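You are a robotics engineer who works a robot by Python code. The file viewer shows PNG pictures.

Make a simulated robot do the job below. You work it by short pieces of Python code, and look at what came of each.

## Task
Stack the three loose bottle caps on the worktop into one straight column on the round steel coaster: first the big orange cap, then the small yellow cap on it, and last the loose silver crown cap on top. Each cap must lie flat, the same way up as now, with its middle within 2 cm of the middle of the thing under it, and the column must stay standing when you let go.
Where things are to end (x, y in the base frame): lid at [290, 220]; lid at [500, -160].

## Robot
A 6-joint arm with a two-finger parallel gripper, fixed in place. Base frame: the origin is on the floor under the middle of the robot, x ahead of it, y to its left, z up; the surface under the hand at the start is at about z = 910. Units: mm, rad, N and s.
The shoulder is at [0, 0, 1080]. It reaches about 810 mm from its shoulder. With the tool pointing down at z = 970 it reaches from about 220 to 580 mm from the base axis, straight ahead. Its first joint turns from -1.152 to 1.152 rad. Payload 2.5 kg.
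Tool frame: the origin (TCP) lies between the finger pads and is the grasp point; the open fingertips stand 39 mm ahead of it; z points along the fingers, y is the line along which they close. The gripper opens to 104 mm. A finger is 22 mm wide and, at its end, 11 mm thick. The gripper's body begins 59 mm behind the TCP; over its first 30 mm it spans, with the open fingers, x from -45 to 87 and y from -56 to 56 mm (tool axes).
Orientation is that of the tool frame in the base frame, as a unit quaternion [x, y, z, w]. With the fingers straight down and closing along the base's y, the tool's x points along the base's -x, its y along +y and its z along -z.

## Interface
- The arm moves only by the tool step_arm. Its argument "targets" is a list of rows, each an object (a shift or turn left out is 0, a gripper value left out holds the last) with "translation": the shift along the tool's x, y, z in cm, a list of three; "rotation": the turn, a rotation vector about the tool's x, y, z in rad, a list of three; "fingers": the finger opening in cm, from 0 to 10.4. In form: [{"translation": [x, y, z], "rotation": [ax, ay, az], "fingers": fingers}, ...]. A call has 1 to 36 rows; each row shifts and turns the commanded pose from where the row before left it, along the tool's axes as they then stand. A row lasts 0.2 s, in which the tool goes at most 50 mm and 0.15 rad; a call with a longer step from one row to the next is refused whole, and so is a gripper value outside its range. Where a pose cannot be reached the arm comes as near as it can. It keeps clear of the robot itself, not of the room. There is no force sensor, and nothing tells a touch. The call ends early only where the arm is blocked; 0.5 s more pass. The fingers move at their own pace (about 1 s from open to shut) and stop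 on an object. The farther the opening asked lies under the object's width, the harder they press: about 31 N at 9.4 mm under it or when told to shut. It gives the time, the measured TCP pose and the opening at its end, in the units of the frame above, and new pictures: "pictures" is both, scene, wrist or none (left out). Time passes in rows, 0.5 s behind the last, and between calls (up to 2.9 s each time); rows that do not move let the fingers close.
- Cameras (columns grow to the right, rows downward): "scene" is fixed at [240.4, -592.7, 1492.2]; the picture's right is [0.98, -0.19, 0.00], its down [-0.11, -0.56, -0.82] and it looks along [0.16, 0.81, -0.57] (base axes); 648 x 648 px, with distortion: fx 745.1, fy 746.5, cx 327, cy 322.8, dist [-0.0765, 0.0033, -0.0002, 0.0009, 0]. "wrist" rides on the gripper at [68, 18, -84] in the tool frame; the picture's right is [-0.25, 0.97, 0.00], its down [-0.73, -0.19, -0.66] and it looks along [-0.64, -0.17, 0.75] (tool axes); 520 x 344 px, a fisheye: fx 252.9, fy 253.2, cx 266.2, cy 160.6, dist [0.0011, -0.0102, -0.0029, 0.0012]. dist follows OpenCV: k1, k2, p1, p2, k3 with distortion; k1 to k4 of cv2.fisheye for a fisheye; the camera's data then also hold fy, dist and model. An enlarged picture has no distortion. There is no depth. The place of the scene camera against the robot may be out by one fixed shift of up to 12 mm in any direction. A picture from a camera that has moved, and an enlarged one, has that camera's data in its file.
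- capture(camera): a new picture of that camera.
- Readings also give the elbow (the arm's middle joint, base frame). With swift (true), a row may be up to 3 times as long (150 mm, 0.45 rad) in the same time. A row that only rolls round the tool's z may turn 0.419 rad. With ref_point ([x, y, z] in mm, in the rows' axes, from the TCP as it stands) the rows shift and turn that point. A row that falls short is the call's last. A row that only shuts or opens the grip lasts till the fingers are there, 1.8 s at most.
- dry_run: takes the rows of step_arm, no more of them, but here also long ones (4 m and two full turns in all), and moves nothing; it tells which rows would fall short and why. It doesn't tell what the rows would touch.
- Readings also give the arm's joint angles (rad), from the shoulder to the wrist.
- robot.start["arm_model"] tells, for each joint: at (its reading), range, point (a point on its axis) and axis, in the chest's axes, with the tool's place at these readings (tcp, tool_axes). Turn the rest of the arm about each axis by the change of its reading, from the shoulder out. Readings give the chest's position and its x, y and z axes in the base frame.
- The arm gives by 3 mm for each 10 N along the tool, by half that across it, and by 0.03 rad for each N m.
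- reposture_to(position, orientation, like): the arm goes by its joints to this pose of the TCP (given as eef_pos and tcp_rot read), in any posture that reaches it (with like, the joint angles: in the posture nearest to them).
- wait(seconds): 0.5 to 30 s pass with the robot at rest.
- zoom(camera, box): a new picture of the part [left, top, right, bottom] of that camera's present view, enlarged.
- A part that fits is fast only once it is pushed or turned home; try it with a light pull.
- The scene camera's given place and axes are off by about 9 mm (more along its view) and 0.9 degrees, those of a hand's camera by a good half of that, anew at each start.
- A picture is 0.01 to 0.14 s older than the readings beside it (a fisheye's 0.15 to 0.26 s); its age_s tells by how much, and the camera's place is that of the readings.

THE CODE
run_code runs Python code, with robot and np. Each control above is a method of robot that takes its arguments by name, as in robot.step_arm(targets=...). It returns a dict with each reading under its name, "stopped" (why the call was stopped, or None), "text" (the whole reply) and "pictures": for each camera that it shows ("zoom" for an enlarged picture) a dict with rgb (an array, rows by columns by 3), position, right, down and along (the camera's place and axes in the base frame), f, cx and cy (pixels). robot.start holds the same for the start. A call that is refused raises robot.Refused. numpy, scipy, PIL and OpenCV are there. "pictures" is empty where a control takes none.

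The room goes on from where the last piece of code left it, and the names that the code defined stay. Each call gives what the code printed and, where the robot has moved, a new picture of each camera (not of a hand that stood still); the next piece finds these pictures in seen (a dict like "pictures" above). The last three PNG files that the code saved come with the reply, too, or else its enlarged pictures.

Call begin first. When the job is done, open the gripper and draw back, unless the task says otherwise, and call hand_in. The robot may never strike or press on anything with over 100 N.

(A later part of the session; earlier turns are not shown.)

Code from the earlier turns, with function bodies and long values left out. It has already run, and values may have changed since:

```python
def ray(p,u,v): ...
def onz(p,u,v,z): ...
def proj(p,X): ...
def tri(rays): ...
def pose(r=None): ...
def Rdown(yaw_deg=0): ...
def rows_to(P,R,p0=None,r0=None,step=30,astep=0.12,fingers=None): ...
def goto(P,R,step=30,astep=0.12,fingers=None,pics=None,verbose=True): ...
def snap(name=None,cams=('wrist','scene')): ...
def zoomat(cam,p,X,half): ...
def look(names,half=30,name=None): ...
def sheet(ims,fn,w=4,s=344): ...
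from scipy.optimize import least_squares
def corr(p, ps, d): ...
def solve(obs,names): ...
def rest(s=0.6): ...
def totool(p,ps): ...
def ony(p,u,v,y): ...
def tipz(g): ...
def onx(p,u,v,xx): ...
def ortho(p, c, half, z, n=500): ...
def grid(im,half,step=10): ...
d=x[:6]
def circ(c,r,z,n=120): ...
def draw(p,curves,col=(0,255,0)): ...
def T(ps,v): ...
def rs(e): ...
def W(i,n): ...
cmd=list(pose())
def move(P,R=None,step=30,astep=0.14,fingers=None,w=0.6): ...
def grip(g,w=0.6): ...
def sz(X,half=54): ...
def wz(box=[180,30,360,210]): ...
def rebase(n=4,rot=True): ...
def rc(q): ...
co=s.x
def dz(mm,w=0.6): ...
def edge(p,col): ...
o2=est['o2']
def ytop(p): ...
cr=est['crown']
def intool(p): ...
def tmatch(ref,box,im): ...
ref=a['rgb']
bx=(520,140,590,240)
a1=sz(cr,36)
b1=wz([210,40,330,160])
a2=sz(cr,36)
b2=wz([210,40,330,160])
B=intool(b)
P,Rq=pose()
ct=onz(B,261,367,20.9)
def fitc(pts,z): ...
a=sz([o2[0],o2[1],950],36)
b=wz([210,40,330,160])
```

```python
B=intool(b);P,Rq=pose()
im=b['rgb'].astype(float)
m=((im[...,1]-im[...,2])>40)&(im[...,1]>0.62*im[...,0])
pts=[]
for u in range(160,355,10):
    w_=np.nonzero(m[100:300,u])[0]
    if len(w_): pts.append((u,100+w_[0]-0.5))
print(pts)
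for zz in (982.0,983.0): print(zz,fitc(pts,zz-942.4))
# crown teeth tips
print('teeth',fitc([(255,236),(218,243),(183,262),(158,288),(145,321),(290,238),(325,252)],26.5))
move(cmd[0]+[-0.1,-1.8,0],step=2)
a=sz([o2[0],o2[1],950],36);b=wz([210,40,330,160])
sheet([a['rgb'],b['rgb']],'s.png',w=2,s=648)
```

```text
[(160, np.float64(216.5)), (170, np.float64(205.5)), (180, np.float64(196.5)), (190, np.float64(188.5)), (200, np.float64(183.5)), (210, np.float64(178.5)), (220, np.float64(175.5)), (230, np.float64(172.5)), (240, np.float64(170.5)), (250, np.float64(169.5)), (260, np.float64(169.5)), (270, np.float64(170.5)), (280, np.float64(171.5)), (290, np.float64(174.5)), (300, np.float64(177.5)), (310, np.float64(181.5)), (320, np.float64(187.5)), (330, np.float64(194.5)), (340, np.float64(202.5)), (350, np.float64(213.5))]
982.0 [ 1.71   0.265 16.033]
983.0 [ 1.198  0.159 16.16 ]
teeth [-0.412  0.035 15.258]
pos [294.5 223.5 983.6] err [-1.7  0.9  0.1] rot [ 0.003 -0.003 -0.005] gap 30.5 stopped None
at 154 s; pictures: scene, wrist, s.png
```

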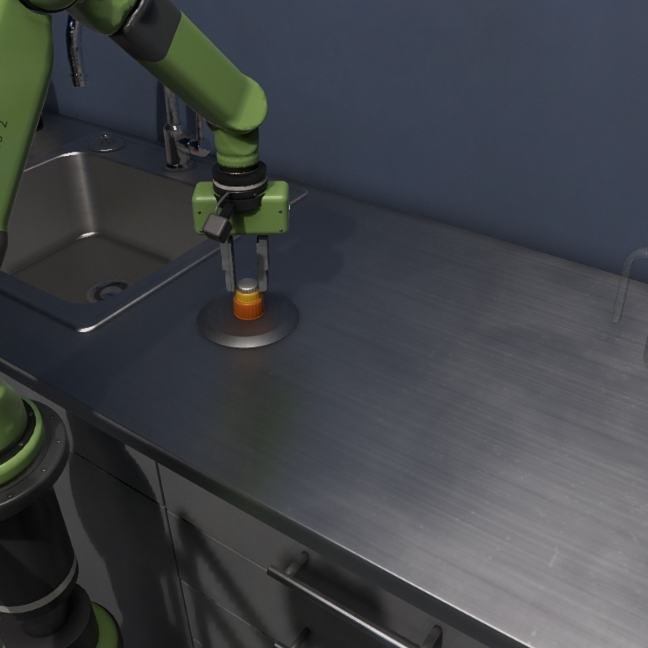

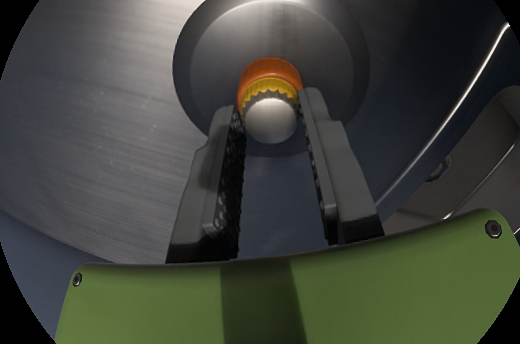

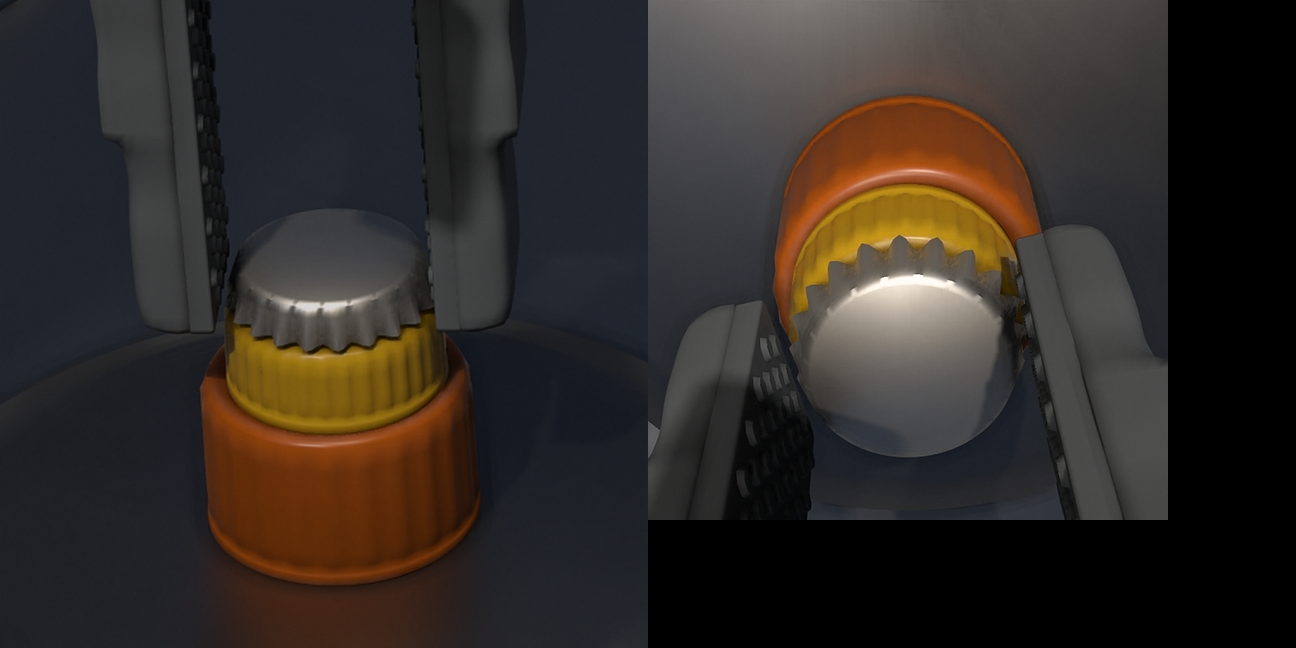

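```python
ref=a['rgb'];bx=(250,260,410,335);last=(0,0,1);seq=[]
for i in range(4):
    dz(-0.8);a=sz([o2[0],o2[1],950],36);cur=tmatch(ref,bx,a['rgb']);print(cur,tmatch(ref,(480,90,540,190),a['rgb']));seq.append(a['rgb'])
    if i>0 and cur[1]-last[1]<=2: break
    last=cur
b=wz([210,40,330,160])
sheet(seq[-3:]+[b['rgb']],'s.png',w=2,s=520)
```

```text
pos [294.4 223.5 983.6] err [-1.8  0.9  0.9] rot [ 0.003 -0.003 -0.005] gap 30.5 stopped None
(0, 0, 0.998) (0, 0, 0.997)
pos [296.9 224.5 981.9] err [ 0.7  1.9 -0. ] rot [ 0.003 -0.003 -0.005] gap 30.5 stopped None
(7, 6, 0.993) (8, 6, 0.994)
pos [296.4 224.7 982. ] err [0.2 2.1 0.9] rot [ 0.001 -0.004 -0.005] gap 30.5 stopped None
(4, 5, 0.99) (4, 5, 0.995)
at 157 s; pictures: scene, wrist, s.png
```

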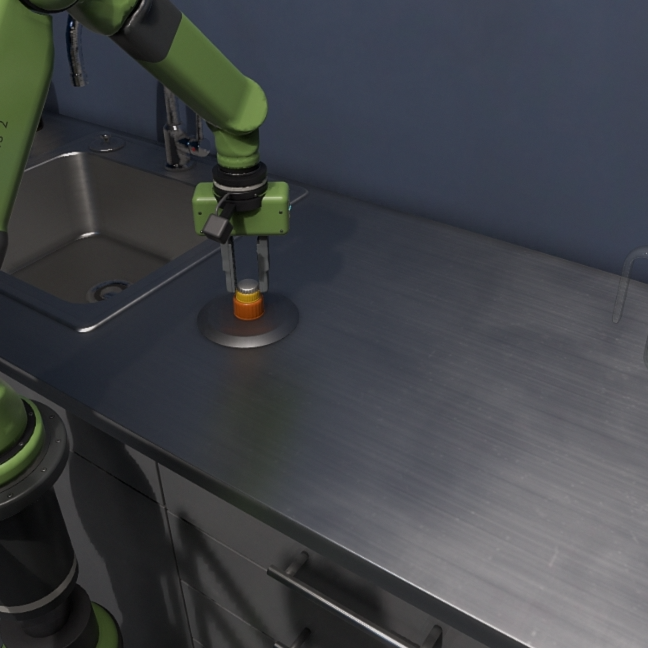

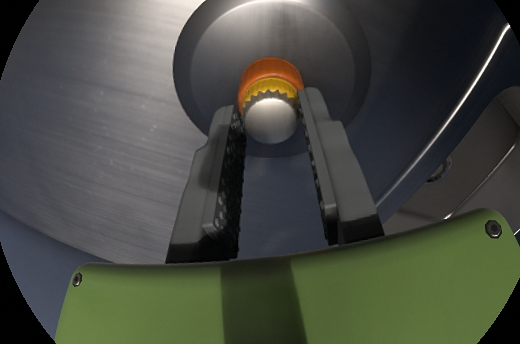

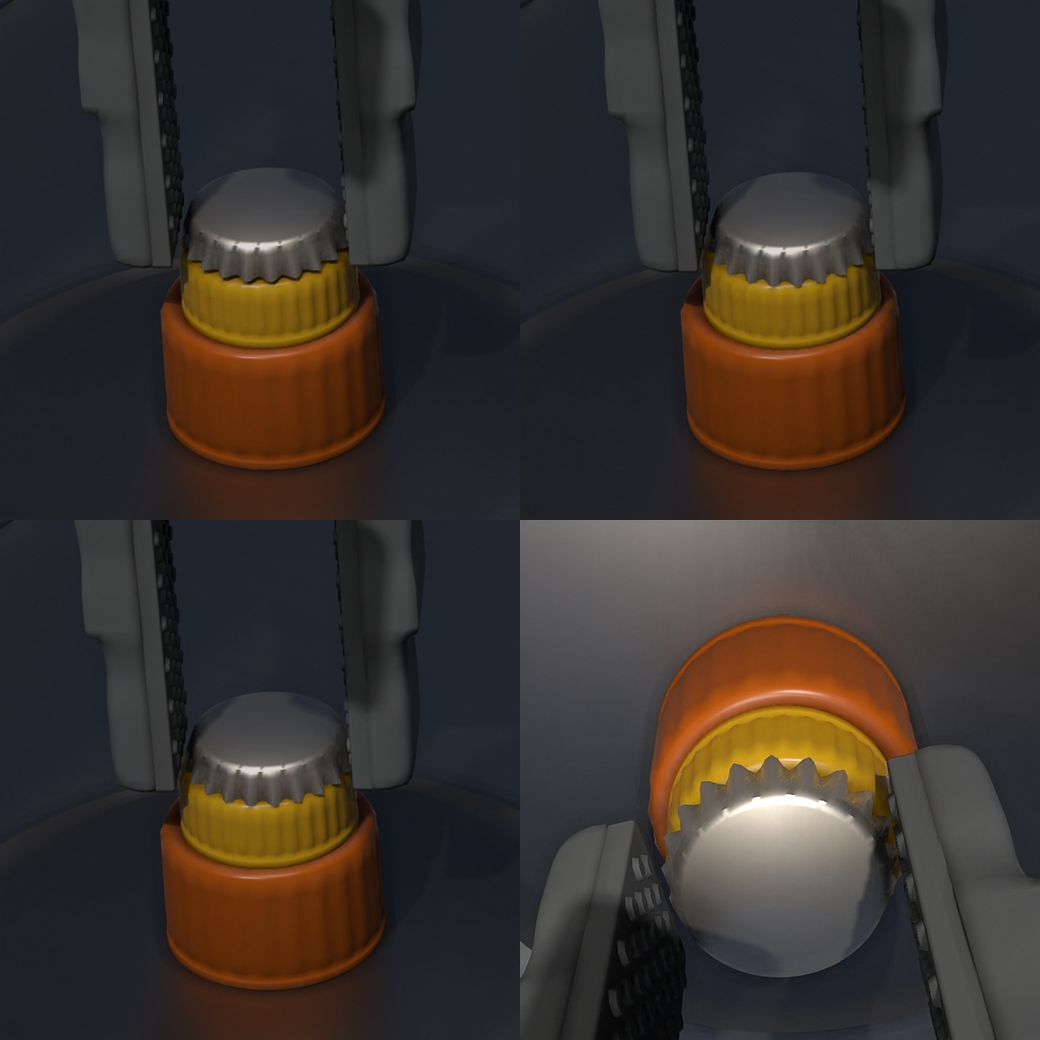

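```python
dz(1.3);a=sz([o2[0],o2[1],950],36);print(tmatch(ref,bx,a['rgb']))
grip(36)
a1=sz([o2[0],o2[1],950],36);b1=wz([210,40,330,160])
sheet([a['rgb'],a1['rgb'],b1['rgb']],'s.png',w=3,s=520)
```

```text
pos [295.  224.1 981.8] err [-1.2  1.5 -0.6] rot [ 0.003 -0.003 -0.005] gap 30.5 stopped None
(2, 0, 0.992)
gap 35.6 pos [295.  224.1 981.8] err [-1.2  1.5 -0.6]
at 159 s; pictures: scene, wrist, s.png
```

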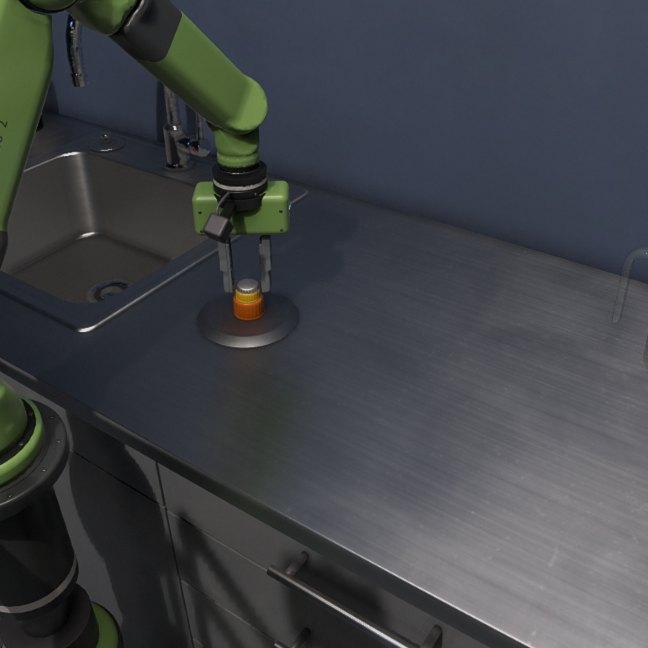

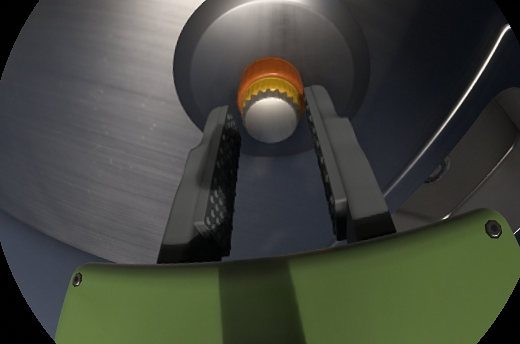

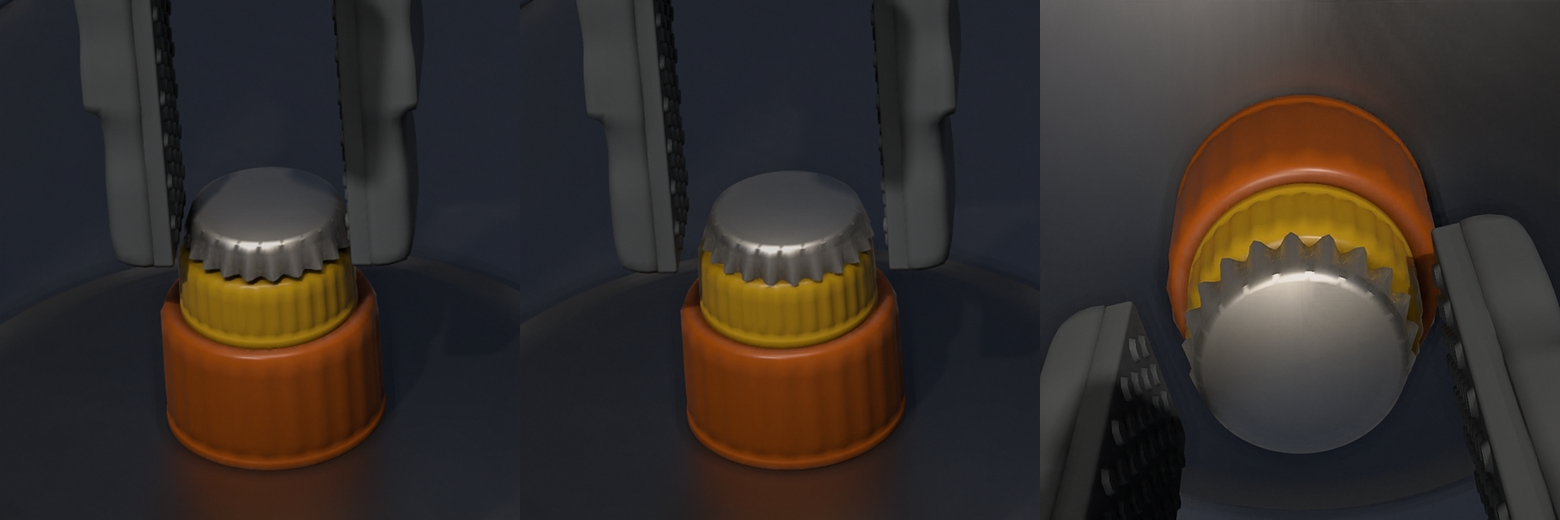

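```python
grip(48)
move(cmd[0]+[0,0,24],step=6,w=0)
move(cmd[0]+[0,0,45],step=15,fingers=10.4)
move([320,200,1060],Rdown(80),w=1)
top=np.array([294.3,225.2,959.5])
w1=corr(zoomat('wrist',corr(robot.capture(camera='wrist')['pictures']['wrist'],pose(),d),top-[0,0,15],75),pose(),d)
move([285,215,1060],Rdown(-5),w=1)
w2=corr(zoomat('wrist',corr(robot.capture(camera='wrist')['pictures']['wrist'],pose(),d),top-[0,0,15],75),pose(),d)
move([380,179,1158],Rdown(0),w=5)
a=sz([o2[0],o2[1],935],54)
cs_=[circ(co,53.5,918,80),circ(co,1,959.5,8)]
sheet([draw(a,cs_),draw(w1,cs_),draw(w2,cs_)],'s.png',w=3,s=520)
```

```text
gap 47.6 pos [294.9 224.1 981.8] err [-1.3  1.5 -0.6]
pos [ 295.2  224.7 1006.3] err [-1.   2.1 -0.1] rot [-0.    -0.003  0.003] gap 47.6 stopped None
pos [ 296.4  225.3 1051.9] err [0.2 2.7 0.5] rot [-0.007 -0.001  0.003] gap 104.1 stopped None
pos [ 317.9  203.8 1060. ] err [-2.1  3.8  0. ] rot [-0.007 -0.001  0.003] gap 104.1 stopped None
pos [ 284.8  216.5 1061. ] err [-0.2  1.5  1. ] rot [-0.004  0.006  0.001] gap 104.1 stopped None
pos [ 379.   177.7 1159.7] err [-1.  -1.3  1.7] rot [ 0.002  0.006 -0.004] gap 104.1 stopped None
at 175 s; pictures: scene, wrist, s.png
```

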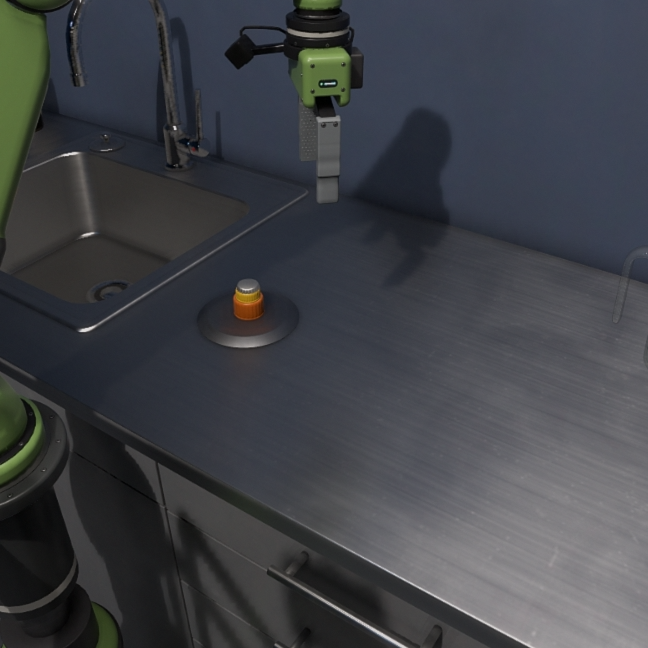

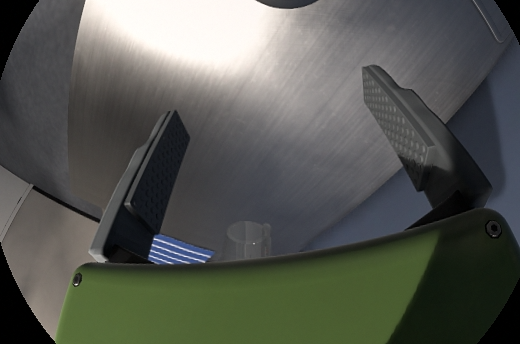

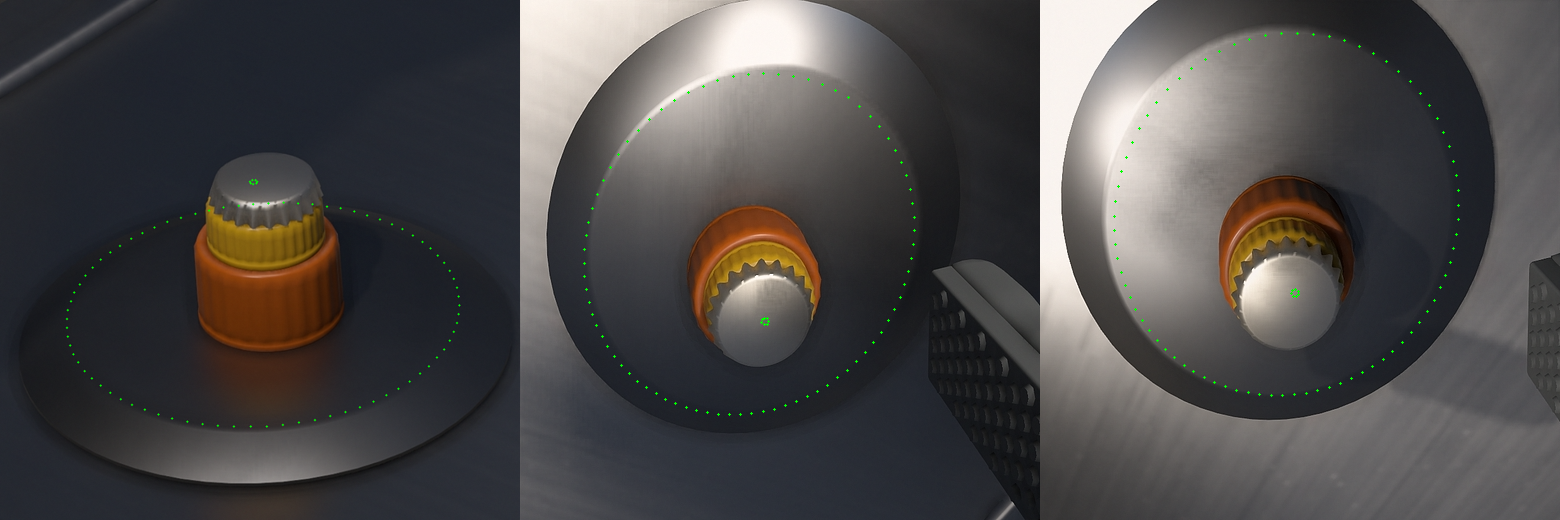

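Request:
hand_in()

```text
Handed in.
```

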